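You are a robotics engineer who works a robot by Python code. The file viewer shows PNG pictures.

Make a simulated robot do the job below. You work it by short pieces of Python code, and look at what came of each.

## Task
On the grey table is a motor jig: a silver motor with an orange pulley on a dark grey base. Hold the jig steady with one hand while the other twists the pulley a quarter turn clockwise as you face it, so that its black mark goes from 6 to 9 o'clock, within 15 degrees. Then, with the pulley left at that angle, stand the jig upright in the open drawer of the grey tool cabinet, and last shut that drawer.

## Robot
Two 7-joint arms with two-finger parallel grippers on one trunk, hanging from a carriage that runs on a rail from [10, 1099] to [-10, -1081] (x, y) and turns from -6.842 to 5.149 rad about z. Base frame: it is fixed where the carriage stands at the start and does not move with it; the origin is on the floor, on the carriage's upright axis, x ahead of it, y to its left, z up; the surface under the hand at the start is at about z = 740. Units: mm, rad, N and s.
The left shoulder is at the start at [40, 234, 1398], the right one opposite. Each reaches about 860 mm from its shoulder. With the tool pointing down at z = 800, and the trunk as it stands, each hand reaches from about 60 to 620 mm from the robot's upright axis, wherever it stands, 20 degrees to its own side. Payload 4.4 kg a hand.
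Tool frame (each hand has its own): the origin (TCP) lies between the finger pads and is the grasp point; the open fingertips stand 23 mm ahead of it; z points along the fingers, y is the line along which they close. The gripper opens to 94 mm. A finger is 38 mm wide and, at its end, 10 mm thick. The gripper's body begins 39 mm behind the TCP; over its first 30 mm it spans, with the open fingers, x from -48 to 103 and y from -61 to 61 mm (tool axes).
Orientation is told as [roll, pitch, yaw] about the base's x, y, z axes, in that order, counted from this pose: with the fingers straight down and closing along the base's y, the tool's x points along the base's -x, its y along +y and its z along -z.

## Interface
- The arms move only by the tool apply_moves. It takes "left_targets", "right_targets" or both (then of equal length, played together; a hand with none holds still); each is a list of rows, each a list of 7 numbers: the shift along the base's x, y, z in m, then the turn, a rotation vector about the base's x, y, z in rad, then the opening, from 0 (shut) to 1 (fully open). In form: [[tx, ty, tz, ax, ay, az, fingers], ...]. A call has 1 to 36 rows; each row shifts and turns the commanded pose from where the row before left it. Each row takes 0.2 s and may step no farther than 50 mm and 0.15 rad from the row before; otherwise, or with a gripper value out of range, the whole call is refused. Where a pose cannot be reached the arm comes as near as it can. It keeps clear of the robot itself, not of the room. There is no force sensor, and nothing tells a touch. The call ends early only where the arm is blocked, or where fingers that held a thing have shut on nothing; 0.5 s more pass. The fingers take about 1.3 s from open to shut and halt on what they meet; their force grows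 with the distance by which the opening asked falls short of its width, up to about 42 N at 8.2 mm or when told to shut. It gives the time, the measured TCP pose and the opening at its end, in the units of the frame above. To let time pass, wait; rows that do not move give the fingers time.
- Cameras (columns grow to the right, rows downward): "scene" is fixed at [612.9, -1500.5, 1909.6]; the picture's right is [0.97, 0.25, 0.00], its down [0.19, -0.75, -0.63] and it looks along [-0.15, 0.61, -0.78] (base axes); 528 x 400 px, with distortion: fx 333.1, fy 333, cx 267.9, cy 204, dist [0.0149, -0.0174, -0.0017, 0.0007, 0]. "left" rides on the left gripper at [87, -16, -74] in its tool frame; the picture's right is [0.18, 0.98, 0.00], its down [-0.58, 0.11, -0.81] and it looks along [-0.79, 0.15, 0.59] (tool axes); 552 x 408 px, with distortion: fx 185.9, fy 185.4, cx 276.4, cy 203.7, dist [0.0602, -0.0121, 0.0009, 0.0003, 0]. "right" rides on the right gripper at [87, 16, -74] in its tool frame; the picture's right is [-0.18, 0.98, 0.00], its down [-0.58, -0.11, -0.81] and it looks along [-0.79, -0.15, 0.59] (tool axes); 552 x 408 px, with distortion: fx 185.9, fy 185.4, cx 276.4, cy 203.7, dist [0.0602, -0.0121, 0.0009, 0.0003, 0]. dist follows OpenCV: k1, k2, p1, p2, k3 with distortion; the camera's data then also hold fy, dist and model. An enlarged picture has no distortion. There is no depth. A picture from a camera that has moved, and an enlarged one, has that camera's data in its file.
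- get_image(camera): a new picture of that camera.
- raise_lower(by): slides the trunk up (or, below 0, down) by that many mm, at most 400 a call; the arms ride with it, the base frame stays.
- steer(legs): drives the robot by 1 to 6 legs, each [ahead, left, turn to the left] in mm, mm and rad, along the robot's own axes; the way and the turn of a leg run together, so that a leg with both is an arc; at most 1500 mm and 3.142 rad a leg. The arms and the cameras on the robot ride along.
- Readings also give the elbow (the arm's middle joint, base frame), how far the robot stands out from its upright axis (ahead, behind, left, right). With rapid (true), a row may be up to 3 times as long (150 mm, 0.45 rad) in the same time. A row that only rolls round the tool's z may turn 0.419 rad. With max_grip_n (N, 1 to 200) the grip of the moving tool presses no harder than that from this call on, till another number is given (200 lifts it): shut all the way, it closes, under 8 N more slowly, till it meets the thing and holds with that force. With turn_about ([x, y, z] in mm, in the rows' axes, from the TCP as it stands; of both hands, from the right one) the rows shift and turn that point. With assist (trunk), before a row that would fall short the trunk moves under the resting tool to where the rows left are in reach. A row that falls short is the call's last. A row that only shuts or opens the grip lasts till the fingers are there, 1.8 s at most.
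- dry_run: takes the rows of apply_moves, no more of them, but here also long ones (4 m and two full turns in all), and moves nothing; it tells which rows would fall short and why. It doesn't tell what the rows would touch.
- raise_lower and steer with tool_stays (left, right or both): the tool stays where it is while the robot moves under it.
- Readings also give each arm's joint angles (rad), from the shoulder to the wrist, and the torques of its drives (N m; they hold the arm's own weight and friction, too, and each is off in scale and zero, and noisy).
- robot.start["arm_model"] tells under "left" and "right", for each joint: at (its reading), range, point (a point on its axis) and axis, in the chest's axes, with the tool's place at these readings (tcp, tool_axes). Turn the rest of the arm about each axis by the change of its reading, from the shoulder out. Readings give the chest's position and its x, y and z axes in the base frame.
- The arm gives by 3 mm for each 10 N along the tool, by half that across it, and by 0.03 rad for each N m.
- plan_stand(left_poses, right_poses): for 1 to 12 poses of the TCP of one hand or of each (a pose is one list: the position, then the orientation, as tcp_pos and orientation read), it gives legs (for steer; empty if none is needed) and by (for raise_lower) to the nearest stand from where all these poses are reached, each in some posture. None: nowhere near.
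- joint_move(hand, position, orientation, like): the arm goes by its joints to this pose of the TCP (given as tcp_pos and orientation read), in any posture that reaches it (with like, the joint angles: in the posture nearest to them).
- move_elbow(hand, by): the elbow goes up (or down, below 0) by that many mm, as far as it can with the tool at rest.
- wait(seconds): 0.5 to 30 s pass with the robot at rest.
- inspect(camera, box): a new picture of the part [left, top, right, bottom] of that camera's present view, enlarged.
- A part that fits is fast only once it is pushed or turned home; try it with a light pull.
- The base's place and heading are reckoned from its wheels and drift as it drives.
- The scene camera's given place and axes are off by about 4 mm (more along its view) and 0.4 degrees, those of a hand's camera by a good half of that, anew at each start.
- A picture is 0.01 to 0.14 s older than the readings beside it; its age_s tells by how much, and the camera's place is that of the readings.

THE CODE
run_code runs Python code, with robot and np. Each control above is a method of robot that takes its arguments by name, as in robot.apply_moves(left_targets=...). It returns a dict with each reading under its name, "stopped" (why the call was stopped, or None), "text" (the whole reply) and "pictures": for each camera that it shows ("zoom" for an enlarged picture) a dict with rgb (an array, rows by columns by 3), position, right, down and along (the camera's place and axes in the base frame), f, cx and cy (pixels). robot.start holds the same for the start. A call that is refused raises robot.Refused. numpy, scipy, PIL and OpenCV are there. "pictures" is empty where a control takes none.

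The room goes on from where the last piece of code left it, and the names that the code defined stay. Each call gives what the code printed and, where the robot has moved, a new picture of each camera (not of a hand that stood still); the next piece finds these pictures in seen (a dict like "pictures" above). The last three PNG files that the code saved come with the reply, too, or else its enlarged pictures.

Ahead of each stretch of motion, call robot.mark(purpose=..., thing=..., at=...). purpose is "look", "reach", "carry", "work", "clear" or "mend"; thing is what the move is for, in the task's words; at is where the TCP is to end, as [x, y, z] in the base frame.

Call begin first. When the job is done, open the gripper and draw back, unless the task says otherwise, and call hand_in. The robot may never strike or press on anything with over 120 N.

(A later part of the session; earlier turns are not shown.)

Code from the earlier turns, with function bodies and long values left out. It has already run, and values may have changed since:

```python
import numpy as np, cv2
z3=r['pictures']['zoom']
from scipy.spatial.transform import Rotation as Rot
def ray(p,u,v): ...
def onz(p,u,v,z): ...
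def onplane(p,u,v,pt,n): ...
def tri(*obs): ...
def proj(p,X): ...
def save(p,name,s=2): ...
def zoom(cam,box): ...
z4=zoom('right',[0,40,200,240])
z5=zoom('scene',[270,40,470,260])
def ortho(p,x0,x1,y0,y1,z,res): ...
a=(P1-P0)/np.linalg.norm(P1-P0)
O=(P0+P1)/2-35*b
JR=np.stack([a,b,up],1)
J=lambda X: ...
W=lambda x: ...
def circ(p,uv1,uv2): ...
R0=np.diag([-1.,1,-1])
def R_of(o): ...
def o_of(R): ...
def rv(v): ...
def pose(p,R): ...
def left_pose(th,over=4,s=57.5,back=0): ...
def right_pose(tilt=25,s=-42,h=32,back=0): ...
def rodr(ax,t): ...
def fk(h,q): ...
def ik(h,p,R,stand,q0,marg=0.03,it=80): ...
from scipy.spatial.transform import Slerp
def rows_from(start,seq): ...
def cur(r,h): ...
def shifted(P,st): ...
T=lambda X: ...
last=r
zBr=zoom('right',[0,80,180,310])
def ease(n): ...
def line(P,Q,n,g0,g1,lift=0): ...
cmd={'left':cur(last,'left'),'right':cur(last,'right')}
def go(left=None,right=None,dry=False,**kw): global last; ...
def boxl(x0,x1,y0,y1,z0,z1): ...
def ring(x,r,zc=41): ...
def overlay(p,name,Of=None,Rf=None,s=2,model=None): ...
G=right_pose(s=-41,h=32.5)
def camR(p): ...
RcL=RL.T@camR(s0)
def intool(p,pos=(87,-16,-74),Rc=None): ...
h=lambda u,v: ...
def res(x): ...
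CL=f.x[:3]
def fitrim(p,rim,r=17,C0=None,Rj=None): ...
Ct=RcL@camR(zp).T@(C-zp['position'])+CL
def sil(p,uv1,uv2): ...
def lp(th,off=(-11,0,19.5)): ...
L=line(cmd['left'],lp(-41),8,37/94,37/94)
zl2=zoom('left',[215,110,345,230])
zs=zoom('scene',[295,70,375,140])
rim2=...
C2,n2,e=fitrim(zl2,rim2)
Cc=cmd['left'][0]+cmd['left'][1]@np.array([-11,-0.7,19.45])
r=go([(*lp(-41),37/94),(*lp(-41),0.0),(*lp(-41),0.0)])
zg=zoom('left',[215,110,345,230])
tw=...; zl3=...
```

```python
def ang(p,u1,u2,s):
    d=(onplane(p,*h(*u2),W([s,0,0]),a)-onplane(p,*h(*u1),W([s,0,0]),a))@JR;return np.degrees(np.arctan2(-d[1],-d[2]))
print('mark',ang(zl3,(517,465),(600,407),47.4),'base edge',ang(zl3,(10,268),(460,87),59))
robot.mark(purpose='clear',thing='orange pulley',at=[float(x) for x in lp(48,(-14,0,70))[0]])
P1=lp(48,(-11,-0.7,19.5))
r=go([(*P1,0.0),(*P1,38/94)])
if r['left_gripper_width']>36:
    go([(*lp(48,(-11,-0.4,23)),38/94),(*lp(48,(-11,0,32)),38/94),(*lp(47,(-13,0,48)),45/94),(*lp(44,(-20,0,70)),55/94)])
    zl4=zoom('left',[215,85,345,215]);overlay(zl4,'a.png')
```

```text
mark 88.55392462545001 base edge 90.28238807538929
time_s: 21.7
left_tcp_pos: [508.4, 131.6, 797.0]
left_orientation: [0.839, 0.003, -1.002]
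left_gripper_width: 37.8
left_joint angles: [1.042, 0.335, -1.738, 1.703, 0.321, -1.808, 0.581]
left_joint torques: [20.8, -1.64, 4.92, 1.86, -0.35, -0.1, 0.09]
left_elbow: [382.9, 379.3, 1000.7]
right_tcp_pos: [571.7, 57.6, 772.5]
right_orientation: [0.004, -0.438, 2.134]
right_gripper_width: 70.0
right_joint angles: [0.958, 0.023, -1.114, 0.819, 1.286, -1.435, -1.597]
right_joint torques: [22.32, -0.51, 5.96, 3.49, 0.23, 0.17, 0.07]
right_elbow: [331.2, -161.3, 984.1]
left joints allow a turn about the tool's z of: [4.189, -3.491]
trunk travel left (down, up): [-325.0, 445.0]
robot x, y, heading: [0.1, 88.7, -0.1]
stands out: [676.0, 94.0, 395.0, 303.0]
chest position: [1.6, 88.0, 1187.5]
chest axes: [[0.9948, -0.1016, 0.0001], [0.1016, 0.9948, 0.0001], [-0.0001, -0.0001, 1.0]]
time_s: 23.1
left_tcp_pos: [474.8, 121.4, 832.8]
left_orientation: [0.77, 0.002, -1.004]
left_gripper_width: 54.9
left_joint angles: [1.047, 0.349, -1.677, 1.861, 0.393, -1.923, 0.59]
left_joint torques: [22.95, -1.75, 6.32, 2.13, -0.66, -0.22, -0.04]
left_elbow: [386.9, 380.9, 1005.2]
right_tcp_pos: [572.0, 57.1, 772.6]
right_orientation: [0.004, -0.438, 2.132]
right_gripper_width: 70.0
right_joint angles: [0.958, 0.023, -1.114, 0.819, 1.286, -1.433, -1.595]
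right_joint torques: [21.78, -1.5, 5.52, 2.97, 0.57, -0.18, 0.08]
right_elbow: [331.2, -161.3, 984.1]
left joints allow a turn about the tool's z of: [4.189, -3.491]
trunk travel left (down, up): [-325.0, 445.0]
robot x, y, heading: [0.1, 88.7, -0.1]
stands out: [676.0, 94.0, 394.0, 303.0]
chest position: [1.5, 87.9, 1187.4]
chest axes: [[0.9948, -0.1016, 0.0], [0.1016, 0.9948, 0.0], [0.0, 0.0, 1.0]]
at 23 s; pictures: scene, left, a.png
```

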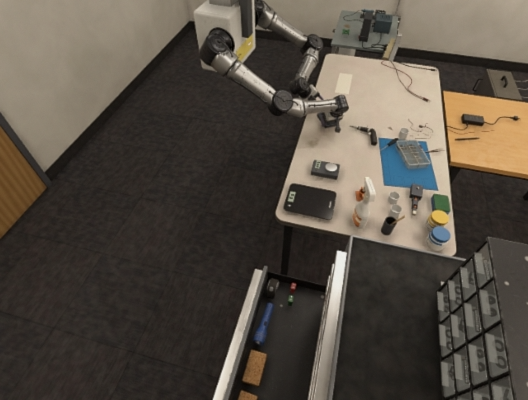

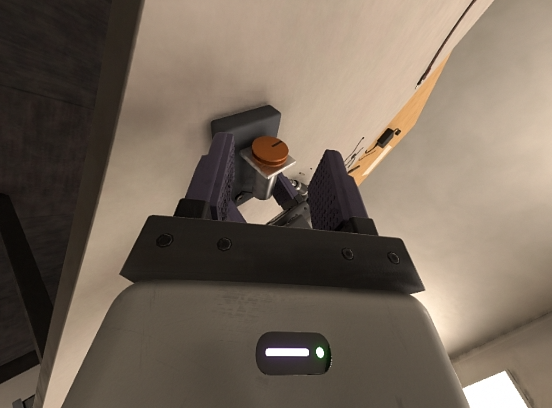

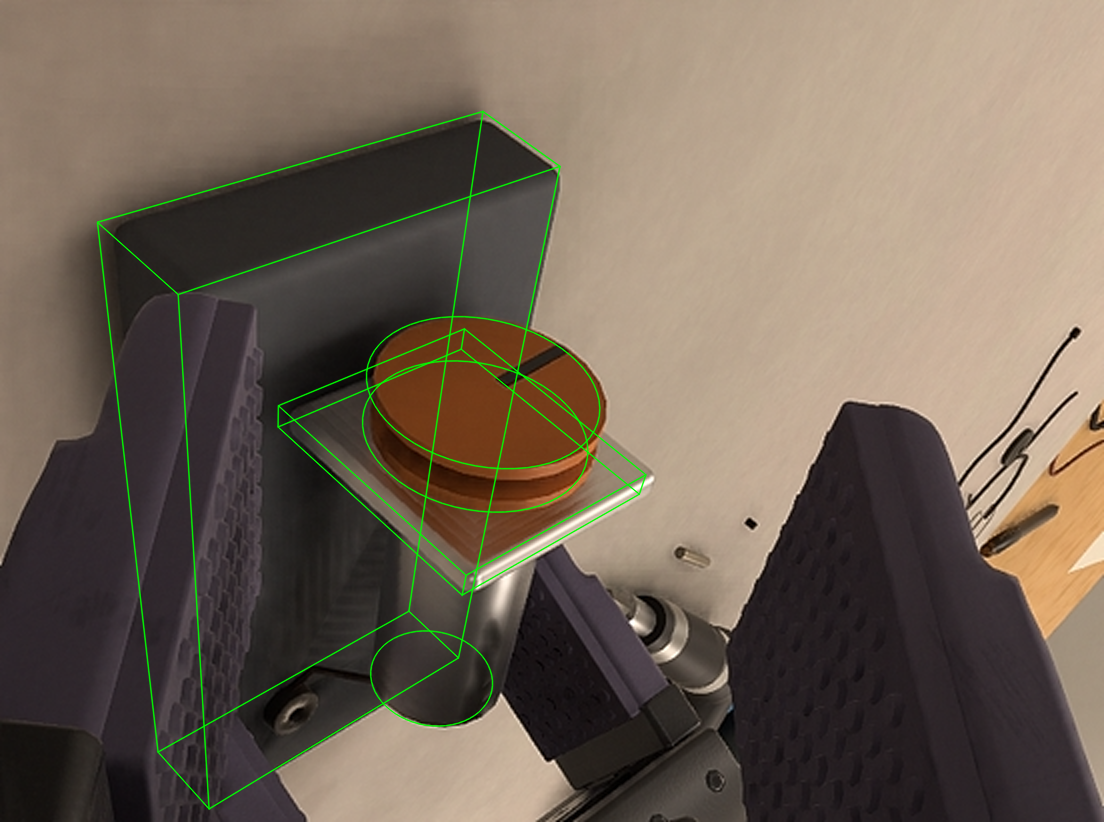

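```python
print('mark',ang(zl4,(502,382),(563,351),47.4),'base edge',ang(zl4,(135,217),(478,121),59))
sc=robot.start['pictures']['scene']
print('table corners',onz(z5,188/2,635/2,741),onz(z5,836/2,765/2,741),onz(z4,625/2,160/2,741))
print('spray top',onplane(z5,520/2,500/2,onz(z5,495/2,665/2,741),np.array([0,1,0.])),onz(z5,495/2,665/2,741))
print('drawer back floor under cabinet',onz(z4,700/2,560/2,648),onz(z4,130/2,630/2,648))
print('front panel',onz(z3,165,86,648),onz(z3,76,398,648),onz(z3,157,85,648),onz(z3,66,398,648))
print('handle',onz(z3,136,92,645),onz(z3,37,398,645))
print('right cam front panel',onz(z4,366/2,189/2,648),onz(z4,0,281/2,648))
print('far side wall', onz(zBr,0,148,640),onz(zBr,116,235,640))
for nm,uv in [('tape',(190,120)),('torch',(178,175)),('torch',(158,268)),('cork',(163,291)),('cork',(146,364)),('cork',(126,282)),('spot',(293,156))]: print(nm,onz(z3,*uv,595))
save(zBr,'a.png');save(z3,'b.png')
z15=zoom('scene',[300,220,400,310]);save(z15,'c.png')
```

```text
mark 87.55581462314451 base edge 90.78340897041701
table corners [ 432.065 -639.693  741.   ] [1171.9   -638.203  741.   ] [ 434.518 -637.375  741.   ]
spray top [ 760.206 -593.5   1015.651] [ 794.04 -593.5   741.  ]
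drawer back floor under cabinet [ 742.025 -838.216  648.   ] [  729.402 -1421.893   648.   ]
front panel [ 445.245 -844.75   648.   ] [  444.644 -1350.024   648.   ] [ 430.78  -846.351  648.   ] [  431.008 -1353.488   648.   ]
handle [ 397.366 -867.642  645.   ] [  390.936 -1363.208   645.   ]
right cam front panel [ 446.77  -844.471  648.   ] [  449.723 -1108.571   648.   ]
far side wall [  449.562 -1321.229   640.   ] [  714.489 -1437.068   640.   ]
tape [ 499.332 -872.887  595.   ]
torch [ 502.624 -978.748  595.   ]
torch [  508.011 -1137.234   595.   ]
cork [  524.503 -1169.109   595.   ]
cork [  525.402 -1275.468   595.   ]
cork [  463.925 -1170.536   595.   ]
spot [ 691.156 -895.115  595.   ]
at 23 s; pictures: a.png, b.png, c.png
```

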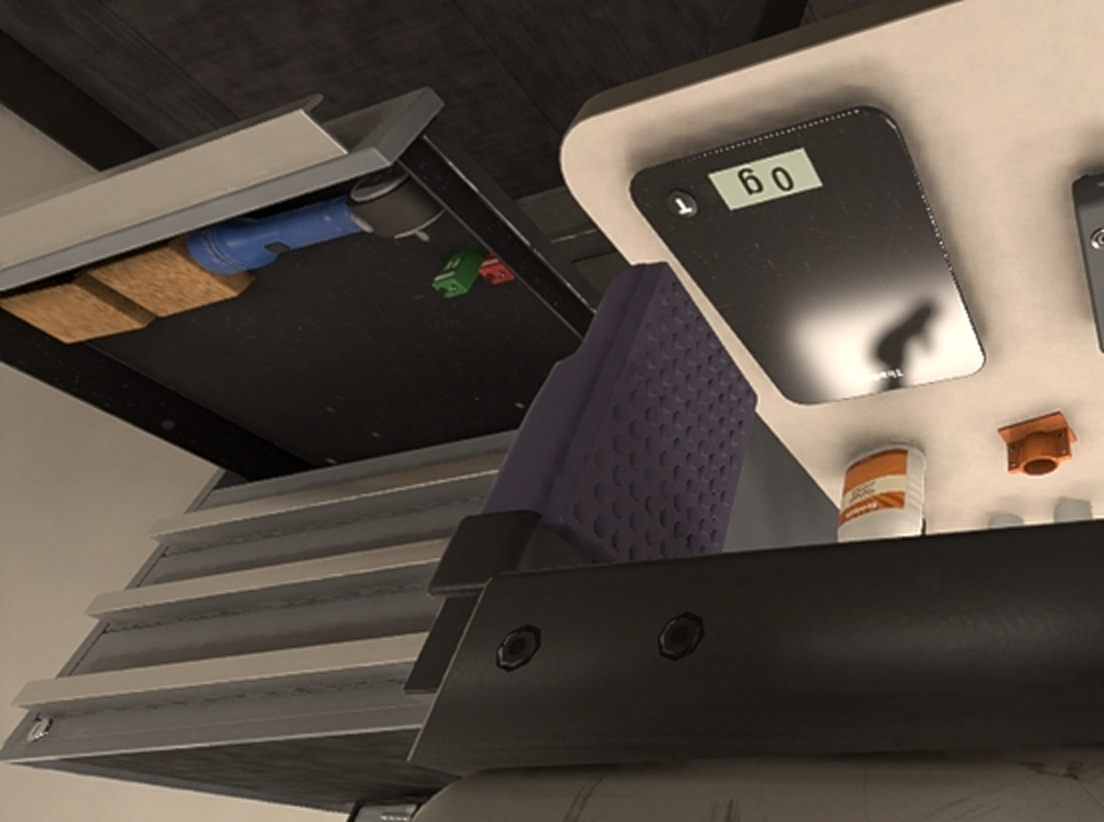

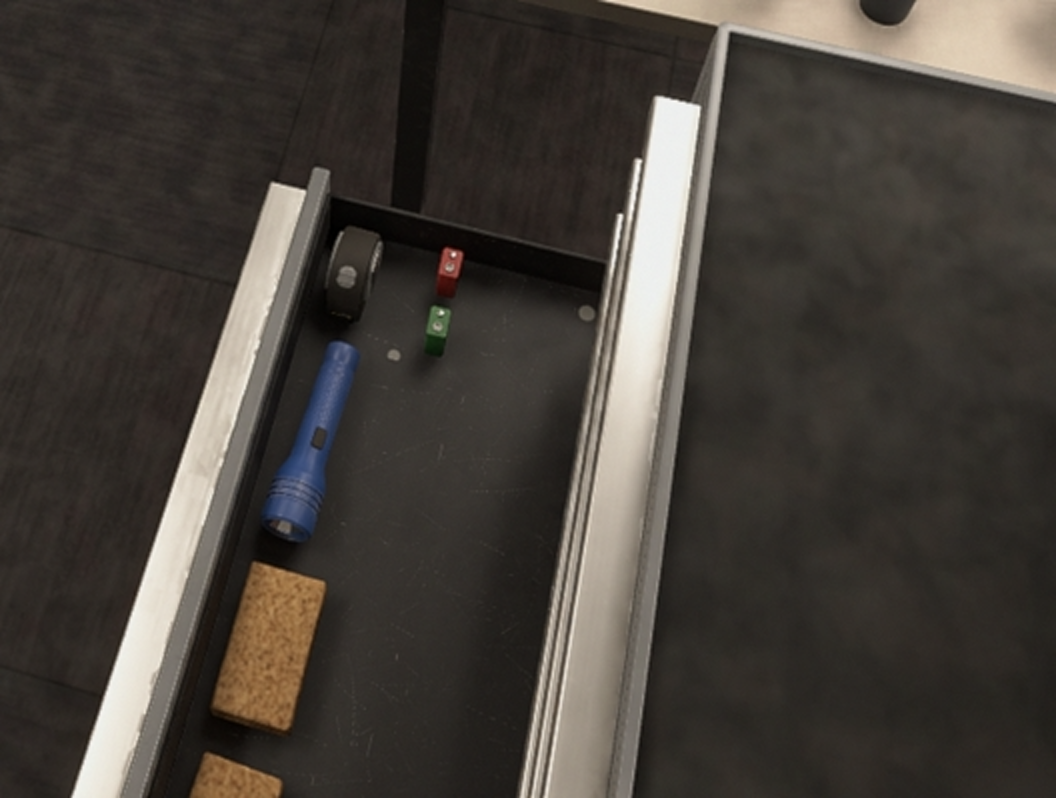

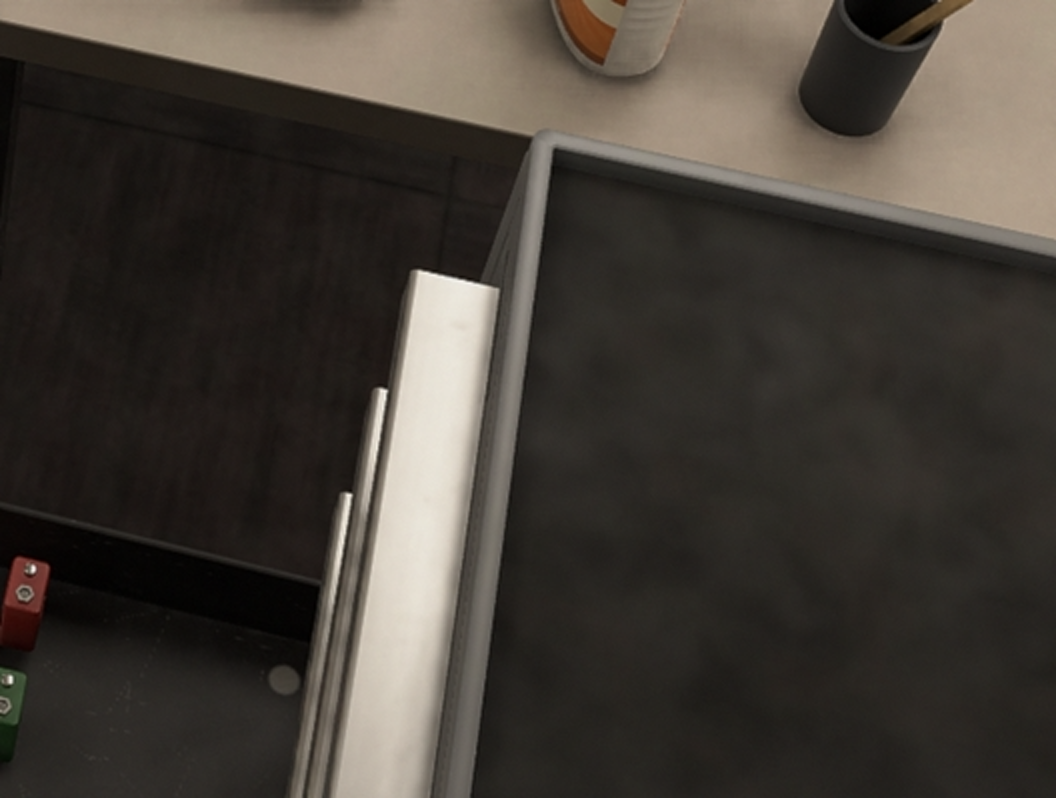

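```python
ex=np.array([1.,0,0]);ey=np.array([0,1.,0])
print('h3',tri((z15,*h(342,493)),(z4,*h(590,617))))
print('h2',tri((z15,*h(374,388)),(z4,*h(537,727))))
for uv in [(342,493),(374,388),(413,270),(498,289)]: print(onplane(z15,*h(*uv),[0,-867.6,0],ey))
print('cab top',onplane(z15,*h(535,133),[735,0,0],ex))
for uv in [(152,538),(86,613),(15,703),(0,755)]: print(onplane(zBr,*h(*uv),[700,0,0],ex),onplane(zBr,*h(*uv),[735,0,0],ex))
pr,Rr_=cur(last,'right')
print('jig in tool',(O-pr)@Rr_)
```

```text
h3 (array([ 697.44 , -869.665,  739.487]), [2.9, 2.9])
h2 (array([ 698.139, -869.238,  833.624]), [4.1, 4.1])
[ 695.378 -867.6    732.398]
[ 695.186 -867.6    826.209]
[ 696.096 -867.6    920.163]
[ 728.901 -867.6    919.538]
cab top [ 735.    -796.813  926.618]
[  700.    -1456.259   739.833] [  735.    -1550.882   707.673]
[  700.    -1468.466   829.555] [  735.    -1564.132   805.061]
[  700.    -1466.893   924.374] [  735.    -1562.425   907.983]
[  700.    -1423.526   975.269] [  735.    -1515.352   963.226]
jig in tool [-23.592  -0.258  46.495]
at 23 s; pictures: none, as the robot has not moved
```

```python
def yawR(R,deg): return rv([0,0,np.radians(deg)])@R
Rplace=yawR(G[1],90-122.396)
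def pitchR(yaw,p): return rv([0,0,np.radians(yaw)])@rv([0,-np.radians(p),0])@R0
qR=last['right_joint angles']
for st in [(-930,1187,0.3),(-980,1187,0.35),(-1000,1187,0.45)]:
    q=qR
    for nm,P in [('carry',(np.array([540,-1120,860.]),Rplace)),('place',(np.array([600,-1160,600.]),Rplace)),('push0',(np.array([345,-1160,635.]),pitchR(0,55))),('push1',(np.array([670,-1160,635.]),pitchR(0,55)))]:
        q,e,Pn=ik('right',*P,st,q);print(st,nm,round(e,3),q,Pn[3])
def restand(P,s_from,s_to):
    f=lambda s:(np.array([s[0]*.0092,s[0],s[1]]),rv([0,0,s[2]]))
    c0,Ra=f(s_from);c1,Rb=f(s_to);M=Rb@Ra.T
    return c1+M@(P[0]-c0),M@P[1]
S0=(88,1187,-0.1016);S1=(-980,1187,0.38)
Lpark=restand((np.array([290,-760,930.]),pitchR(-45,25)),S1,S0);print(Lpark[0],o_of(Lpark[1]),ik('left',*Lpark,S0,last['left_joint angles']))
Rcarry=restand((np.array([545,-1130,860.]),yawR(Rplace,5)),S1,S0);print(Rcarry[0],o_of(Rcarry[1]))
zr0=zoom('right',[150,80,420,260])
L=line(cmd['left'],Lpark,10,55/94,1)
Rr=[(*cmd['right'],0)]*3+line(cmd['right'],(cmd['right'][0]+np.array([-3,-12,50]),cmd['right'][1]),7,0,0)
go(L,Rr,dry=True)
```

```text
(-930, 1187, 0.3) carry 0.0 [ 0.517  1.083 -0.724  1.827  1.428 -1.218 -0.777] [  304.74  -1414.559  1030.093]
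(-930, 1187, 0.3) place 0.0 [ 0.534  0.621 -0.79   0.771  1.48  -0.982 -1.562] [  330.477 -1279.817   924.983]
(-930, 1187, 0.3) push0 0.0 [-0.596 -0.102  0.238  1.849 -0.032 -0.289  0.099] [  -86.409 -1167.109   860.957]
(-930, 1187, 0.3) push1 0.0 [ 0.237  0.15   0.214  1.068  0.019 -0.374  0.09 ] [  228.355 -1167.397   835.05 ]
(-980, 1187, 0.35) carry 0.0 [ 0.52   1.049 -0.733  1.872  1.361 -1.217 -0.654] [  331.204 -1439.886  1020.91 ]
(-980, 1187, 0.35) place 0.0 [ 0.5    0.634 -0.805  0.877  1.437 -0.937 -1.417] [  338.431 -1319.65    920.87 ]
(-980, 1187, 0.35) push0 0.0 [-0.591 -0.207  0.219  1.856 -0.254 -0.283  0.238] [  -84.072 -1182.097   864.485]
(-980, 1187, 0.35) push1 0.0 [ 0.221  0.097  0.227  1.11  -0.165 -0.397  0.249] [  228.098 -1188.913   830.548]
(-1000, 1187, 0.45) carry 0.0 [ 0.421  1.161 -0.692  1.941  1.37  -1.122 -0.575] [  356.088 -1456.426  1043.859]
(-1000, 1187, 0.45) place 0.0 [ 0.404  0.733 -0.784  0.993  1.465 -0.872 -1.324] [  352.653 -1345.463   926.117]
(-1000, 1187, 0.45) push0 0.0 [-0.612 -0.291  0.284  1.87  -0.32  -0.252  0.287] [  -79.289 -1184.205   874.09 ]
(-1000, 1187, 0.45) push1 0.0 [ 0.155  0.099  0.303  1.19  -0.204 -0.423  0.304] [  227.007 -1197.606   824.236]
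[367.718 144.473 930.   ] [ 0.    -0.436 -1.267] (array([ 0.987,  0.783, -1.32 ,  2.379,  1.014, -1.325,  0.35 ]), np.float64(4.54079923804329e-07), array([[  56.973,  244.511, 1187.   ],
       [  64.377,  317.134, 1187.   ],
       [ 138.541,  389.162, 1143.075],
       [ 331.381,  533.762, 1035.402],
       [ 355.908,  427.89 , 1040.288],
       [ 347.237,  209.802, 1076.822],
       [ 354.19 ,  187.622, 1026.975]]))
[ 422.329 -301.557  860.   ] [ 0.    -0.436  1.176]
every row is in reach
at 23 s; pictures: scene, 056_zoom.png
```

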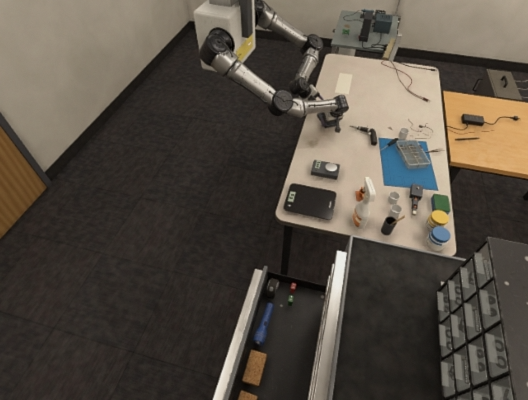

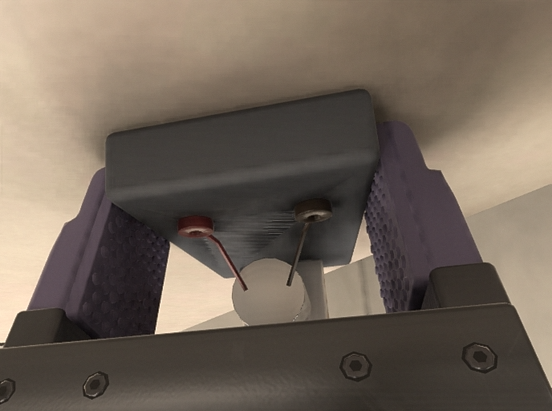

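```python
robot.mark(purpose='carry',thing='motor jig',at=[600,-1160,603])
go(L,Rr)
zr1=zoom('right',[150,80,420,260])
save(np.hstack([zr0['rgb'],zr1['rgb']]),'a.png',1)
```

```text
time_s: 25.6
left_tcp_pos: [365.4, 144.5, 928.8]
left_orientation: [0.0, -0.437, -1.268]
left_gripper_width: 93.9
left_joint angles: [0.997, 0.787, -1.339, 2.382, 1.011, -1.314, 0.358]
left_joint torques: [17.88, 3.53, 5.98, 1.87, -0.12, 0.26, -0.06]
left_elbow: [330.7, 536.2, 1038.6]
right_tcp_pos: [568.4, 44.8, 820.8]
right_orientation: [0.003, -0.438, 2.13]
right_gripper_width: 70.0
right_joint angles: [0.995, 0.11, -1.117, 1.012, 1.328, -1.51, -1.478]
right_joint torques: [22.91, -0.79, 7.67, 3.89, 0.66, 0.11, -0.05]
right_elbow: [334.7, -196.0, 996.3]
left joints allow a turn about the tool's z of: [4.189, -3.142]
right joints allow a turn about the tool's z of: [4.887, -1.396]
trunk travel left (down, up): [-325.0, 445.0]
robot x, y, heading: [0.1, 88.7, -0.1]
stands out: [674.0, 94.0, 551.0, 331.0]
chest position: [1.2, 87.9, 1187.3]
chest axes: [[0.9948, -0.1016, -0.0003], [0.1016, 0.9948, -0.0001], [0.0003, 0.0, 1.0]]
at 26 s; pictures: scene, right, left, a.png
```

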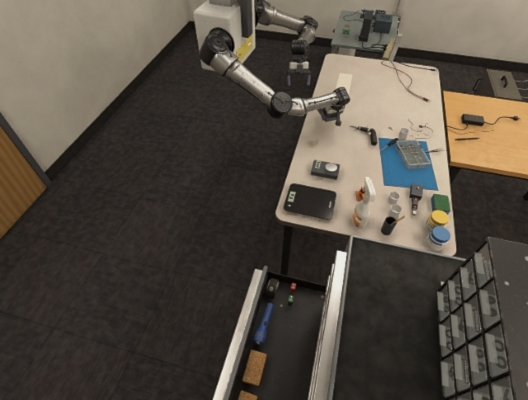

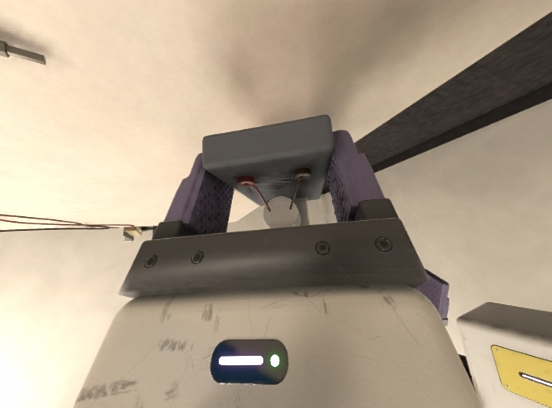

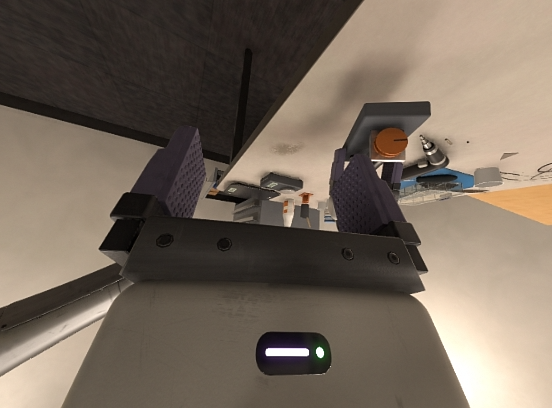

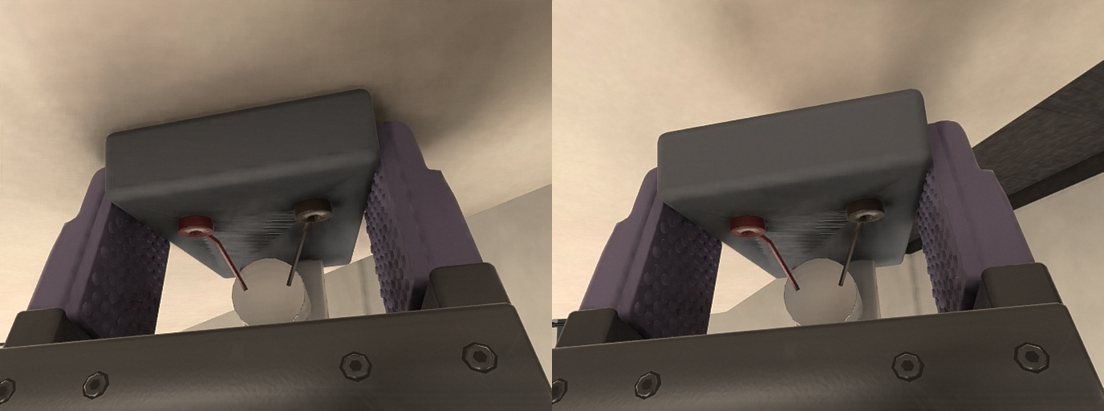

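```python
wall=onz(zBr,*h(20,72),0);print('wall foot',wall,onz(zBr,*h(165,146),0))
Rr=line(cmd['right'],Rcarry,14,0,0,lift=25)
if wall[1]<-1650 and go(right=Rr,dry=True):
    robot.mark(purpose='carry',thing='motor jig',at=[600,-1160,603])
    r=go(right=Rr)
    if not r['stopped']:
        r=robot.steer(legs=[[-160,-1066,0.48]]);print(r['text']);last=r
```

```text
wall foot [  373.03  -1949.243     0.   ] [  525.014 -1876.854     0.   ]
every row is in reach
time_s: 28.7
left_tcp_pos: [365.2, 144.2, 928.4]
left_orientation: [0.0, -0.437, -1.268]
left_gripper_width: 93.9
left_joint angles: [0.995, 0.785, -1.34, 2.381, 1.007, -1.312, 0.356]
left_joint torques: [17.97, 3.14, 6.07, 1.84, -0.27, 0.22, 0.05]
left_elbow: [330.7, 536.2, 1038.6]
right_tcp_pos: [422.2, -303.3, 859.3]
right_orientation: [0.001, -0.433, 1.173]
right_gripper_width: 70.0
right_joint angles: [0.506, 1.107, -0.735, 1.847, 1.436, -1.197, -0.778]
right_joint torques: [13.94, 12.23, 9.78, 2.33, 0.39, 0.4, -0.04]
right_elbow: [92.8, -485.0, 1037.9]
right joints allow a turn about the tool's z of: [3.84, -2.094]
trunk travel left (down, up): [-325.0, 445.0]
robot x, y, heading: [0.1, 88.7, -0.1]
stands out: [511.0, 94.0, 550.0, 641.0]
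chest position: [1.2, 87.4, 1188.7]
chest axes: [[0.9948, -0.1016, -0.0003], [0.1016, 0.9948, -0.0001], [0.0003, 0.0001, 1.0]]
time_s: 34.5
left_tcp_pos: [292.1, -768.0, 929.0]
left_orientation: [-0.001, -0.438, -0.804]
left_gripper_width: 93.9
left_joint angles: [0.995, 0.785, -1.34, 2.381, 1.007, -1.312, 0.358]
left_joint torques: [18.32, 3.54, 6.05, 2.13, -0.22, 0.26, 0.01]
left_elbow: [86.8, -435.1, 1039.6]
right_tcp_pos: [543.4, -1139.4, 860.0]
right_orientation: [0.002, -0.434, 1.64]
right_gripper_width: 70.0
right_joint angles: [0.506, 1.105, -0.737, 1.847, 1.436, -1.199, -0.778]
right_joint torques: [13.37, 13.38, 9.69, 3.01, 0.58, 0.47, -0.02]
right_elbow: [331.5, -1451.8, 1035.5]
trunk travel left (down, up): [-326.0, 444.0]
robot x, y, heading: [-7.6, -981.4, 0.36]
stands out: [512.0, 94.0, 550.0, 641.0]
chest position: [-8.6, -982.1, 1189.5]
chest axes: [[0.9349, 0.3549, -0.0002], [-0.3549, 0.9349, -0.0002], [0.0001, 0.0002, 1.0]]
at 35 s; pictures: scene, right, left
```

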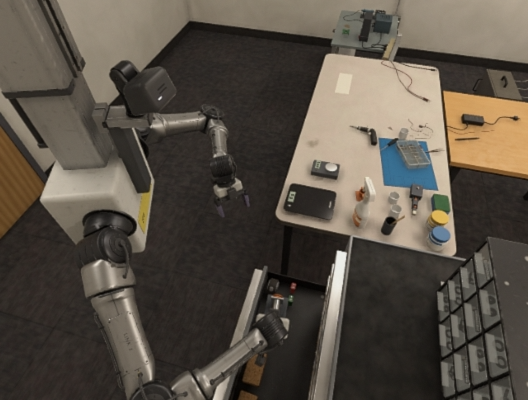

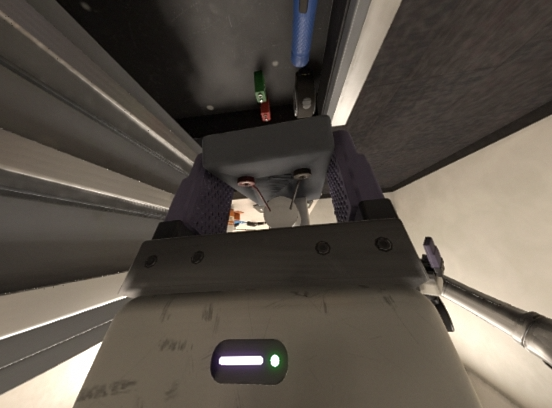

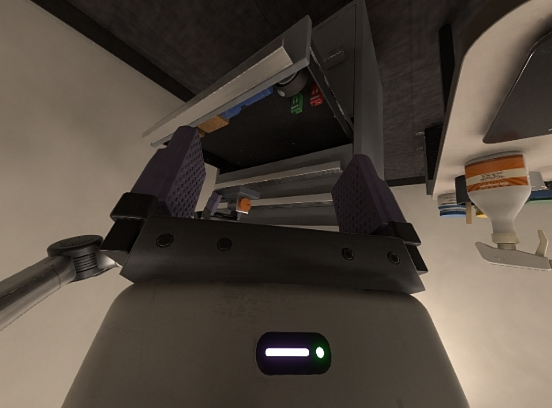

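```python
d1=zoom('right',[170,0,370,140]);d2=zoom('left',[220,10,380,200]);d3=zoom('scene',[220,250,350,370])
save(d1,'a.png');save(d2,'b.png');save(d3,'c.png')
sL=seen['left'];sR=seen['right']
```

```text
at 35 s; pictures: a.png, b.png, c.png
```

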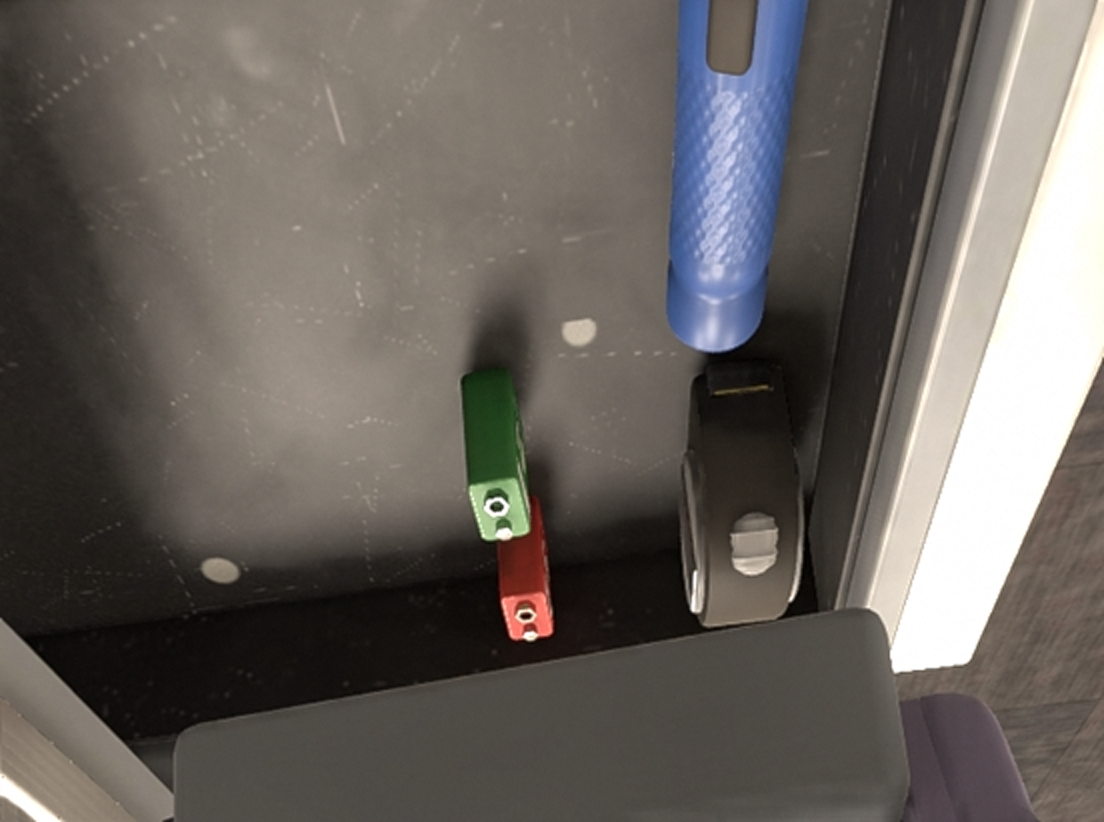

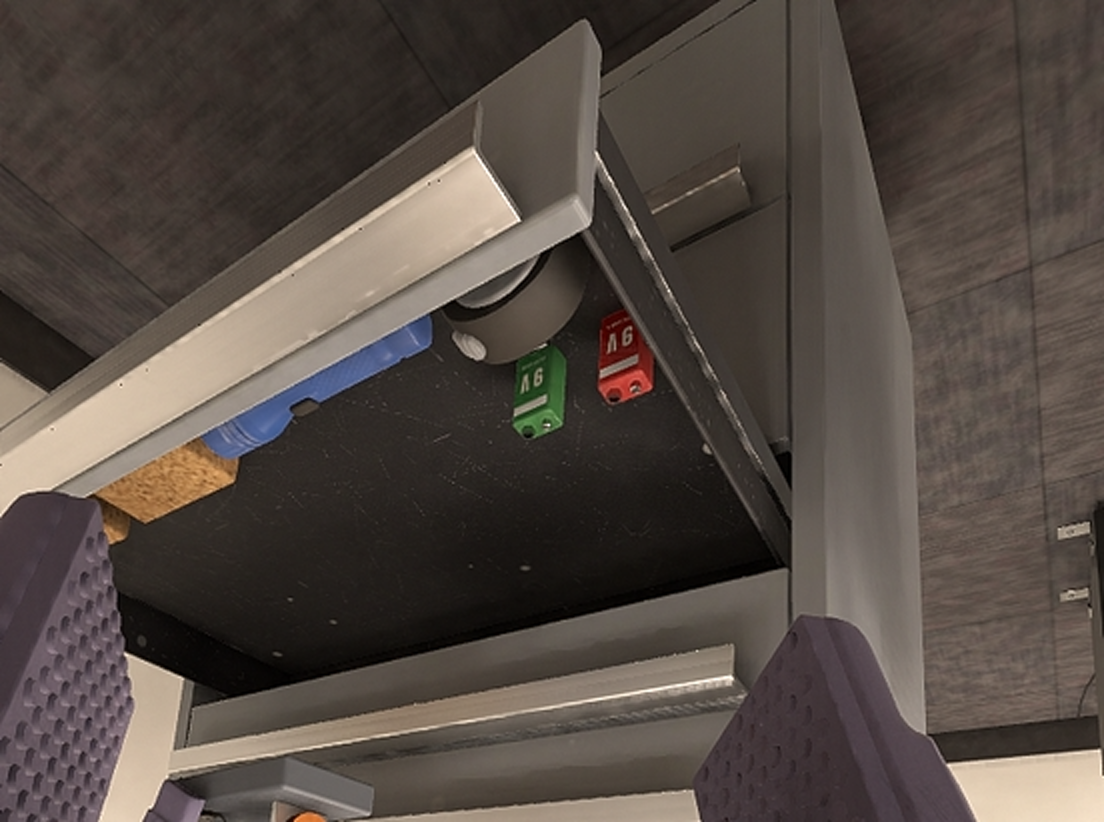

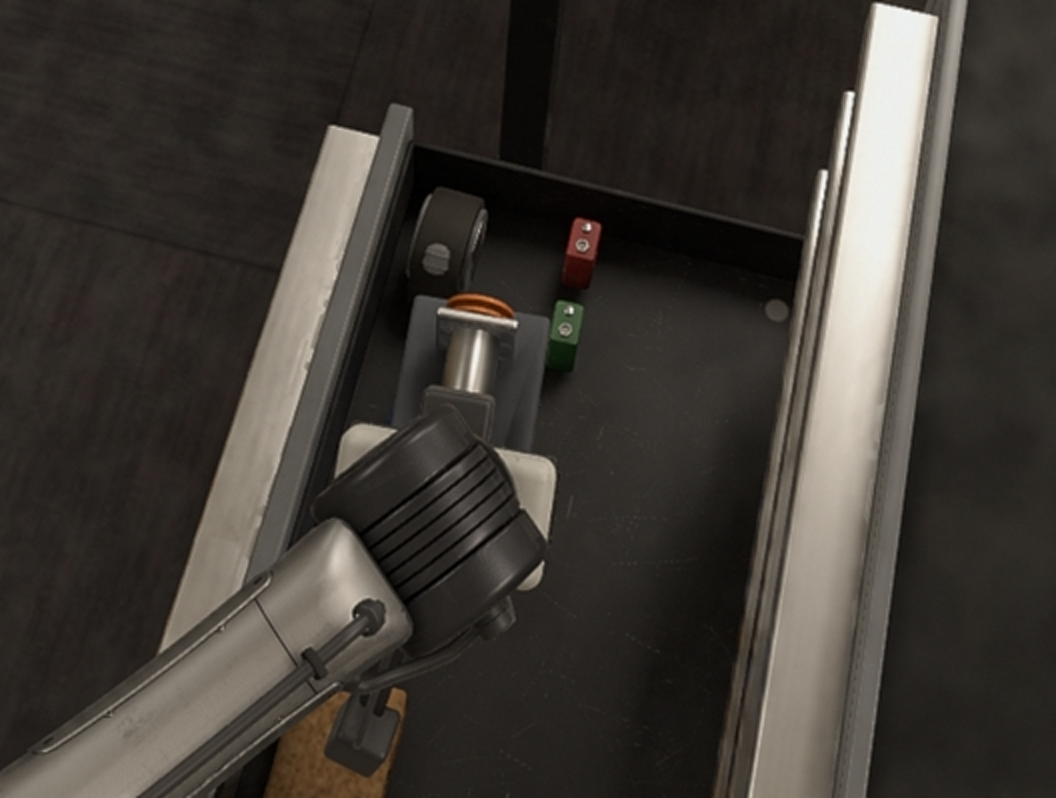

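```python
for nm,u1,u2 in [('green hex',(497,506),(528,431)),('green stud',(504,533),(547,425)),('red hex',(526,616),(614,396)),('red stud',(531,636),(634,389)),('spot',(220,570),(709,449)),('scratch',(343,142),(452,435)),('handle corner',(970,662),(476,147)),('handle root',(892,671),(521,219))]:
    print(nm,tri((d1,*h(*u1)),(d2,*h(*u2))))
print('cork',onz(d2,*h(238,481),600),onz(d2,*h(145,523),600))
hc=tri((d1,*h(970,662)),(d2,*h(476,147)))[0]
print('handle line',onz(d2,*h(0,461),hc[2]),onz(sL,143,137,hc[2]),onz(d1,*h(1103,330),hc[2]))
print('lip bottom',onplane(d2,*h(474,102),hc,ex))
print('panel bottom',onplane(d2,*h(583,19),hc+[34,0,0],ex),'top',onplane(d2,*h(577,197),hc+[34,0,0],ex))
print('upper handle',onplane(d2,*h(729,681),hc,ey),onplane(d2,*h(729,645),hc,ey))
print('upper drawer bottom',onplane(d2,*h(786,568),[731,0,0],ex))
print('upper handle far',onz(d2,*h(168,775),738))
```

```text
green hex (array([ 573.906, -945.611,  615.598]), [1.4, 1.4])
green stud (array([ 574.072, -932.943,  616.03 ]), [0.9, 0.9])
red hex (array([ 572.851, -888.836,  616.461]), [1.4, 1.4])
red stud (array([ 572.811, -876.91 ,  617.007]), [1.2, 1.2])
spot (array([ 700.943, -881.5  ,  569.761]), [1.1, 1.1])
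scratch (array([  599.884, -1027.514,   567.661]), [0.1, 0.1])
handle corner (array([ 399.351, -861.22 ,  644.411]), [0.5, 0.5])
handle root (array([ 431.302, -862.133,  645.162]), [0.5, 0.5])
cork [  528.356 -1162.624   600.   ] [  526.298 -1273.219   600.   ]
handle line [  396.94  -1224.137   644.411] [  392.791 -1430.576   644.411] [  402.141 -1006.491   644.411]
lip bottom [ 399.351 -864.856  620.255]
panel bottom [ 433.351 -839.505  557.918] top [ 433.351 -837.322  648.263]
upper handle [ 685.771 -861.22   747.623] [ 684.925 -861.22   724.198]
upper drawer bottom [ 731.    -839.592  654.475]
upper handle far [  704.52  -1461.095   738.   ]
at 35 s; pictures: none, as the robot has not moved
```

```python
cmd={'left':cur(last,'left'),'right':cur(last,'right')}
def bez(P,ctrl,Q,n,g0,g1,rot=(0,1),gr=(0,1)):
    from math import comb
    pts=[P[0]]+[np.array(c,float) for c in ctrl]+[Q[0]];k=len(pts)-1
    sl=Slerp([0,1],Rot.from_matrix([P[1],Q[1]]));out=[]
    for t in ease(n):
        p=sum(comb(k,i)*t**i*(1-t)**(k-i)*pts[i] for i in range(k+1))
        u=np.clip((t-rot[0])/(rot[1]-rot[0]),0,1);w=np.clip((t-gr[0])/(gr[1]-gr[0]),0,1)
        out.append((p,sl(u).as_matrix(),g0+(g1-g0)*w))
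    return out
Rr=bez(cmd['right'],[[604,-1155,810],[604,-1155,720]],(np.array([604,-1155,615.]),Rplace),13,0,0,rot=(0,.6))
if go(right=Rr,dry=True):
    robot.mark(purpose='carry',thing='motor jig',at=[604,-1155,600])
    go(right=Rr)
    e1=zoom('left',[215,85,315,175]);e2=zoom('right',[110,20,450,260]);save(e1,'a.png');save(e2,'b.png')
```

```text
every row is in reach
time_s: 37.6
left_tcp_pos: [292.0, -767.7, 929.1]
left_orientation: [-0.001, -0.438, -0.804]
left_gripper_width: 93.9
left_joint angles: [0.995, 0.785, -1.34, 2.381, 1.007, -1.312, 0.358]
left_joint torques: [18.26, 3.75, 6.18, 2.2, -0.2, 0.33, -0.06]
left_elbow: [86.8, -435.1, 1039.6]
right_tcp_pos: [605.7, -1155.8, 614.6]
right_orientation: [-0.001, -0.433, 1.576]
right_gripper_width: 70.0
right_joint angles: [0.489, 0.66, -0.784, 0.937, 1.408, -0.958, -1.367]
right_joint torques: [16.3, 11.22, 6.61, 3.63, 0.51, 0.01, 0.05]
right_elbow: [341.5, -1325.6, 927.5]
right joints allow a turn about the tool's z of: [4.363, -1.571]
trunk travel left (down, up): [-326.0, 444.0]
robot x, y, heading: [-7.6, -981.6, 0.36]
stands out: [564.0, 94.0, 551.0, 527.0]
chest position: [-8.7, -981.9, 1189.5]
chest axes: [[0.9349, 0.355, -0.0001], [-0.355, 0.9349, 0.0002], [0.0002, -0.0001, 1.0]]
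at 38 s; pictures: scene, right, a.png, b.png
```

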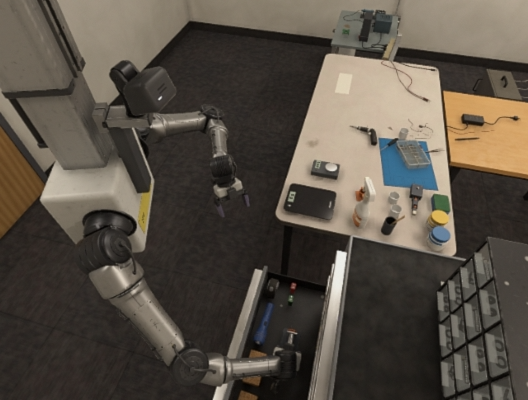

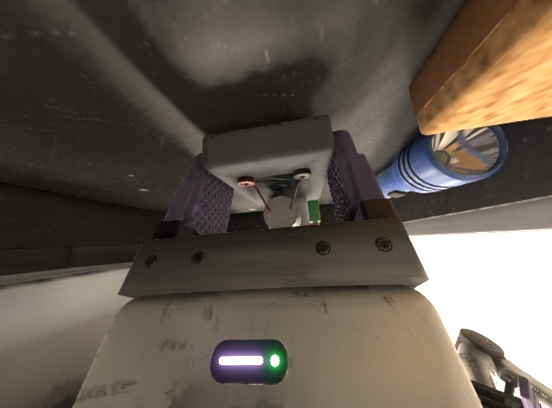

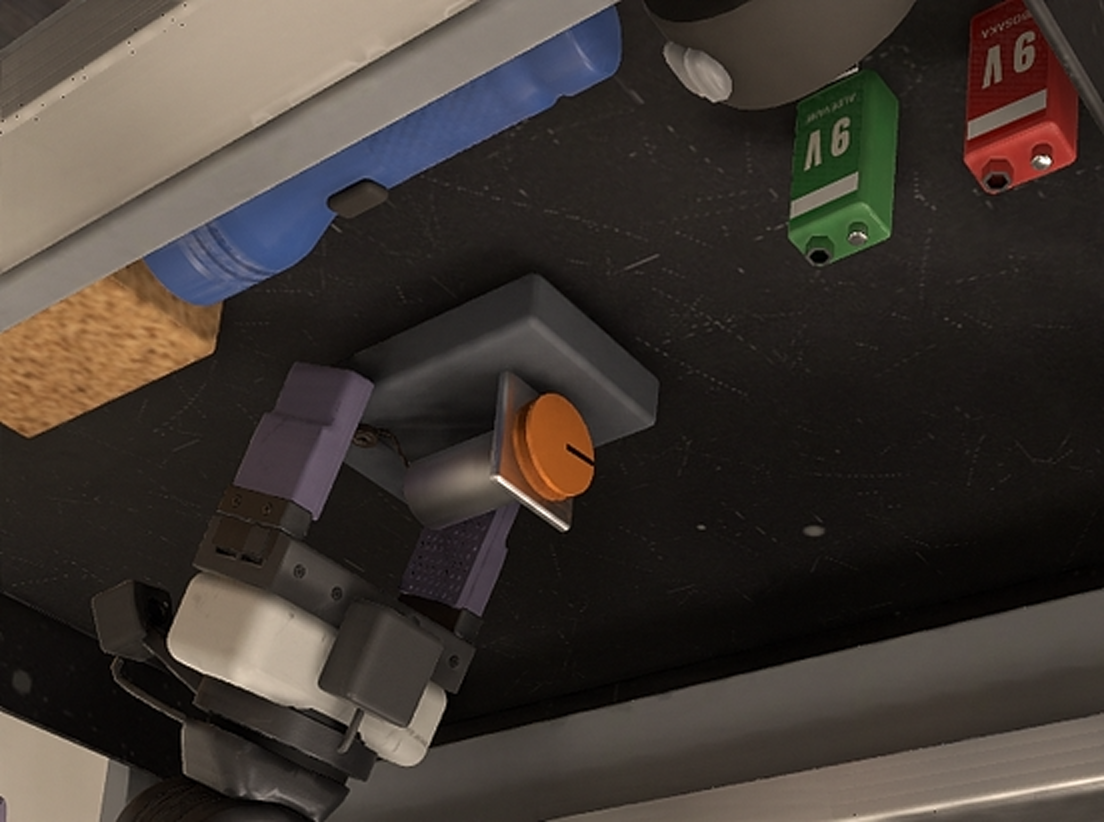

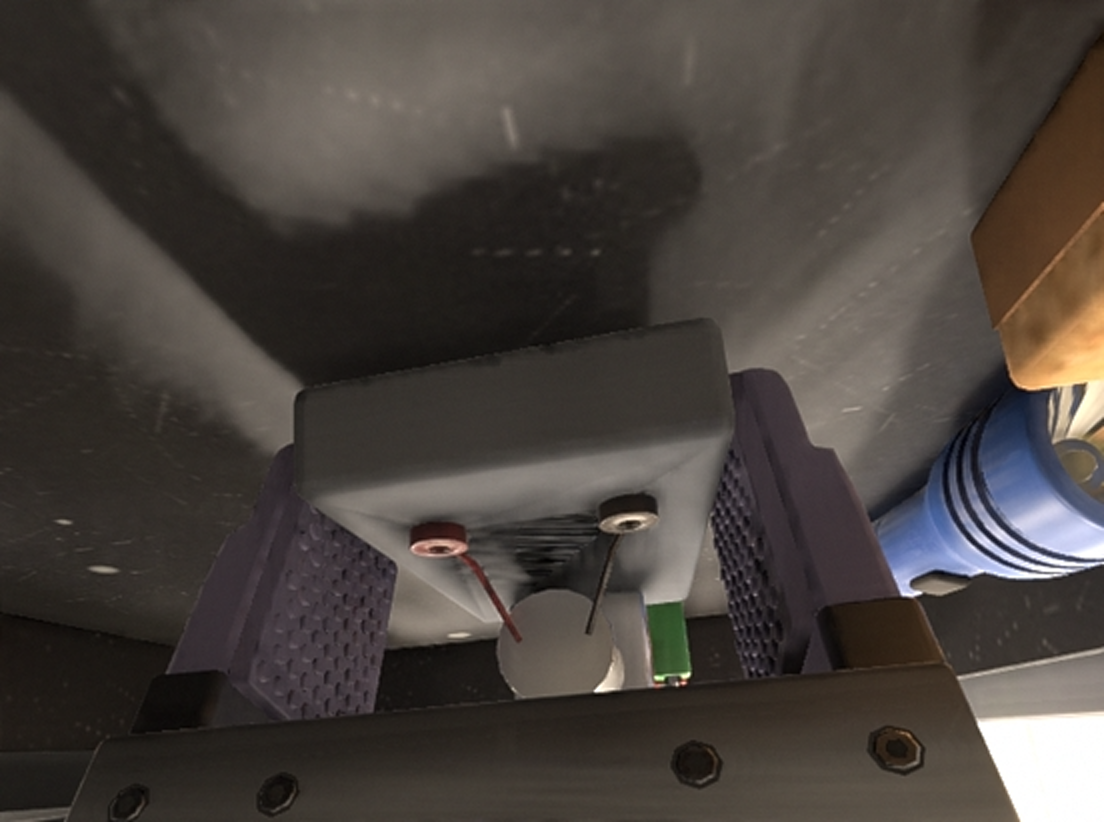

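```python
zs_=[]
for u1,u2 in [((814,531),(103,569)),((701,527),(64,522))]:
    t=tri((e1,*h(*u1)),(e2,*h(*u2)));print(t);zs_.append(t[0][2])
t=tri((d1,*h(220,570)),(e2,*h(459,635)));print(t);zs_.append(t[0][2])
if abs(np.mean(zs_)-569)<2.5:
    Pp=(np.array([604,-1155,599.5]),Rplace)
    robot.mark(purpose='carry',thing='motor jig',at=[604,-1155,599.5])
    go(right=line(cmd['right'],Pp,4,0,0))
    e1=zoom('left',[215,85,315,175]);e3=zoom('right',[110,20,450,260]);save(e1,'a.png');save(e3,'b.png')
```

```text
(array([  775.224, -1074.273,   570.063]), [1.8, 1.8])
(array([  749.062, -1115.416,   570.182]), [1.9, 1.9])
(array([ 700.333, -883.835,  572.87 ]), [0.2, 0.2])
time_s: 38.9
left_tcp_pos: [292.5, -767.8, 929.0]
left_orientation: [-0.001, -0.438, -0.804]
left_gripper_width: 93.9
left_joint angles: [0.995, 0.785, -1.342, 2.381, 1.005, -1.312, 0.356]
left_joint torques: [18.56, 3.18, 6.05, 1.88, -0.17, 0.27, -0.06]
left_elbow: [86.8, -435.1, 1039.6]
right_tcp_pos: [606.8, -1156.2, 602.9]
right_orientation: [0.003, -0.438, 1.574]
right_gripper_width: 70.0
right_joint angles: [0.499, 0.627, -0.775, 0.86, 1.426, -0.951, -1.426]
right_joint torques: [11.66, 10.06, 5.25, 2.05, 0.33, 0.18, -0.25]
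right_elbow: [344.3, -1317.2, 922.2]
right joints allow a turn about the tool's z of: [4.538, -1.571]
trunk travel left (down, up): [-326.0, 444.0]
robot x, y, heading: [-7.6, -981.6, 0.36]
stands out: [565.0, 94.0, 550.0, 522.0]
chest position: [-8.3, -982.0, 1189.6]
chest axes: [[0.9349, 0.355, 0.0002], [-0.355, 0.9349, -0.0001], [-0.0002, 0.0, 1.0]]
at 39 s; pictures: scene, right, a.png, b.png
```

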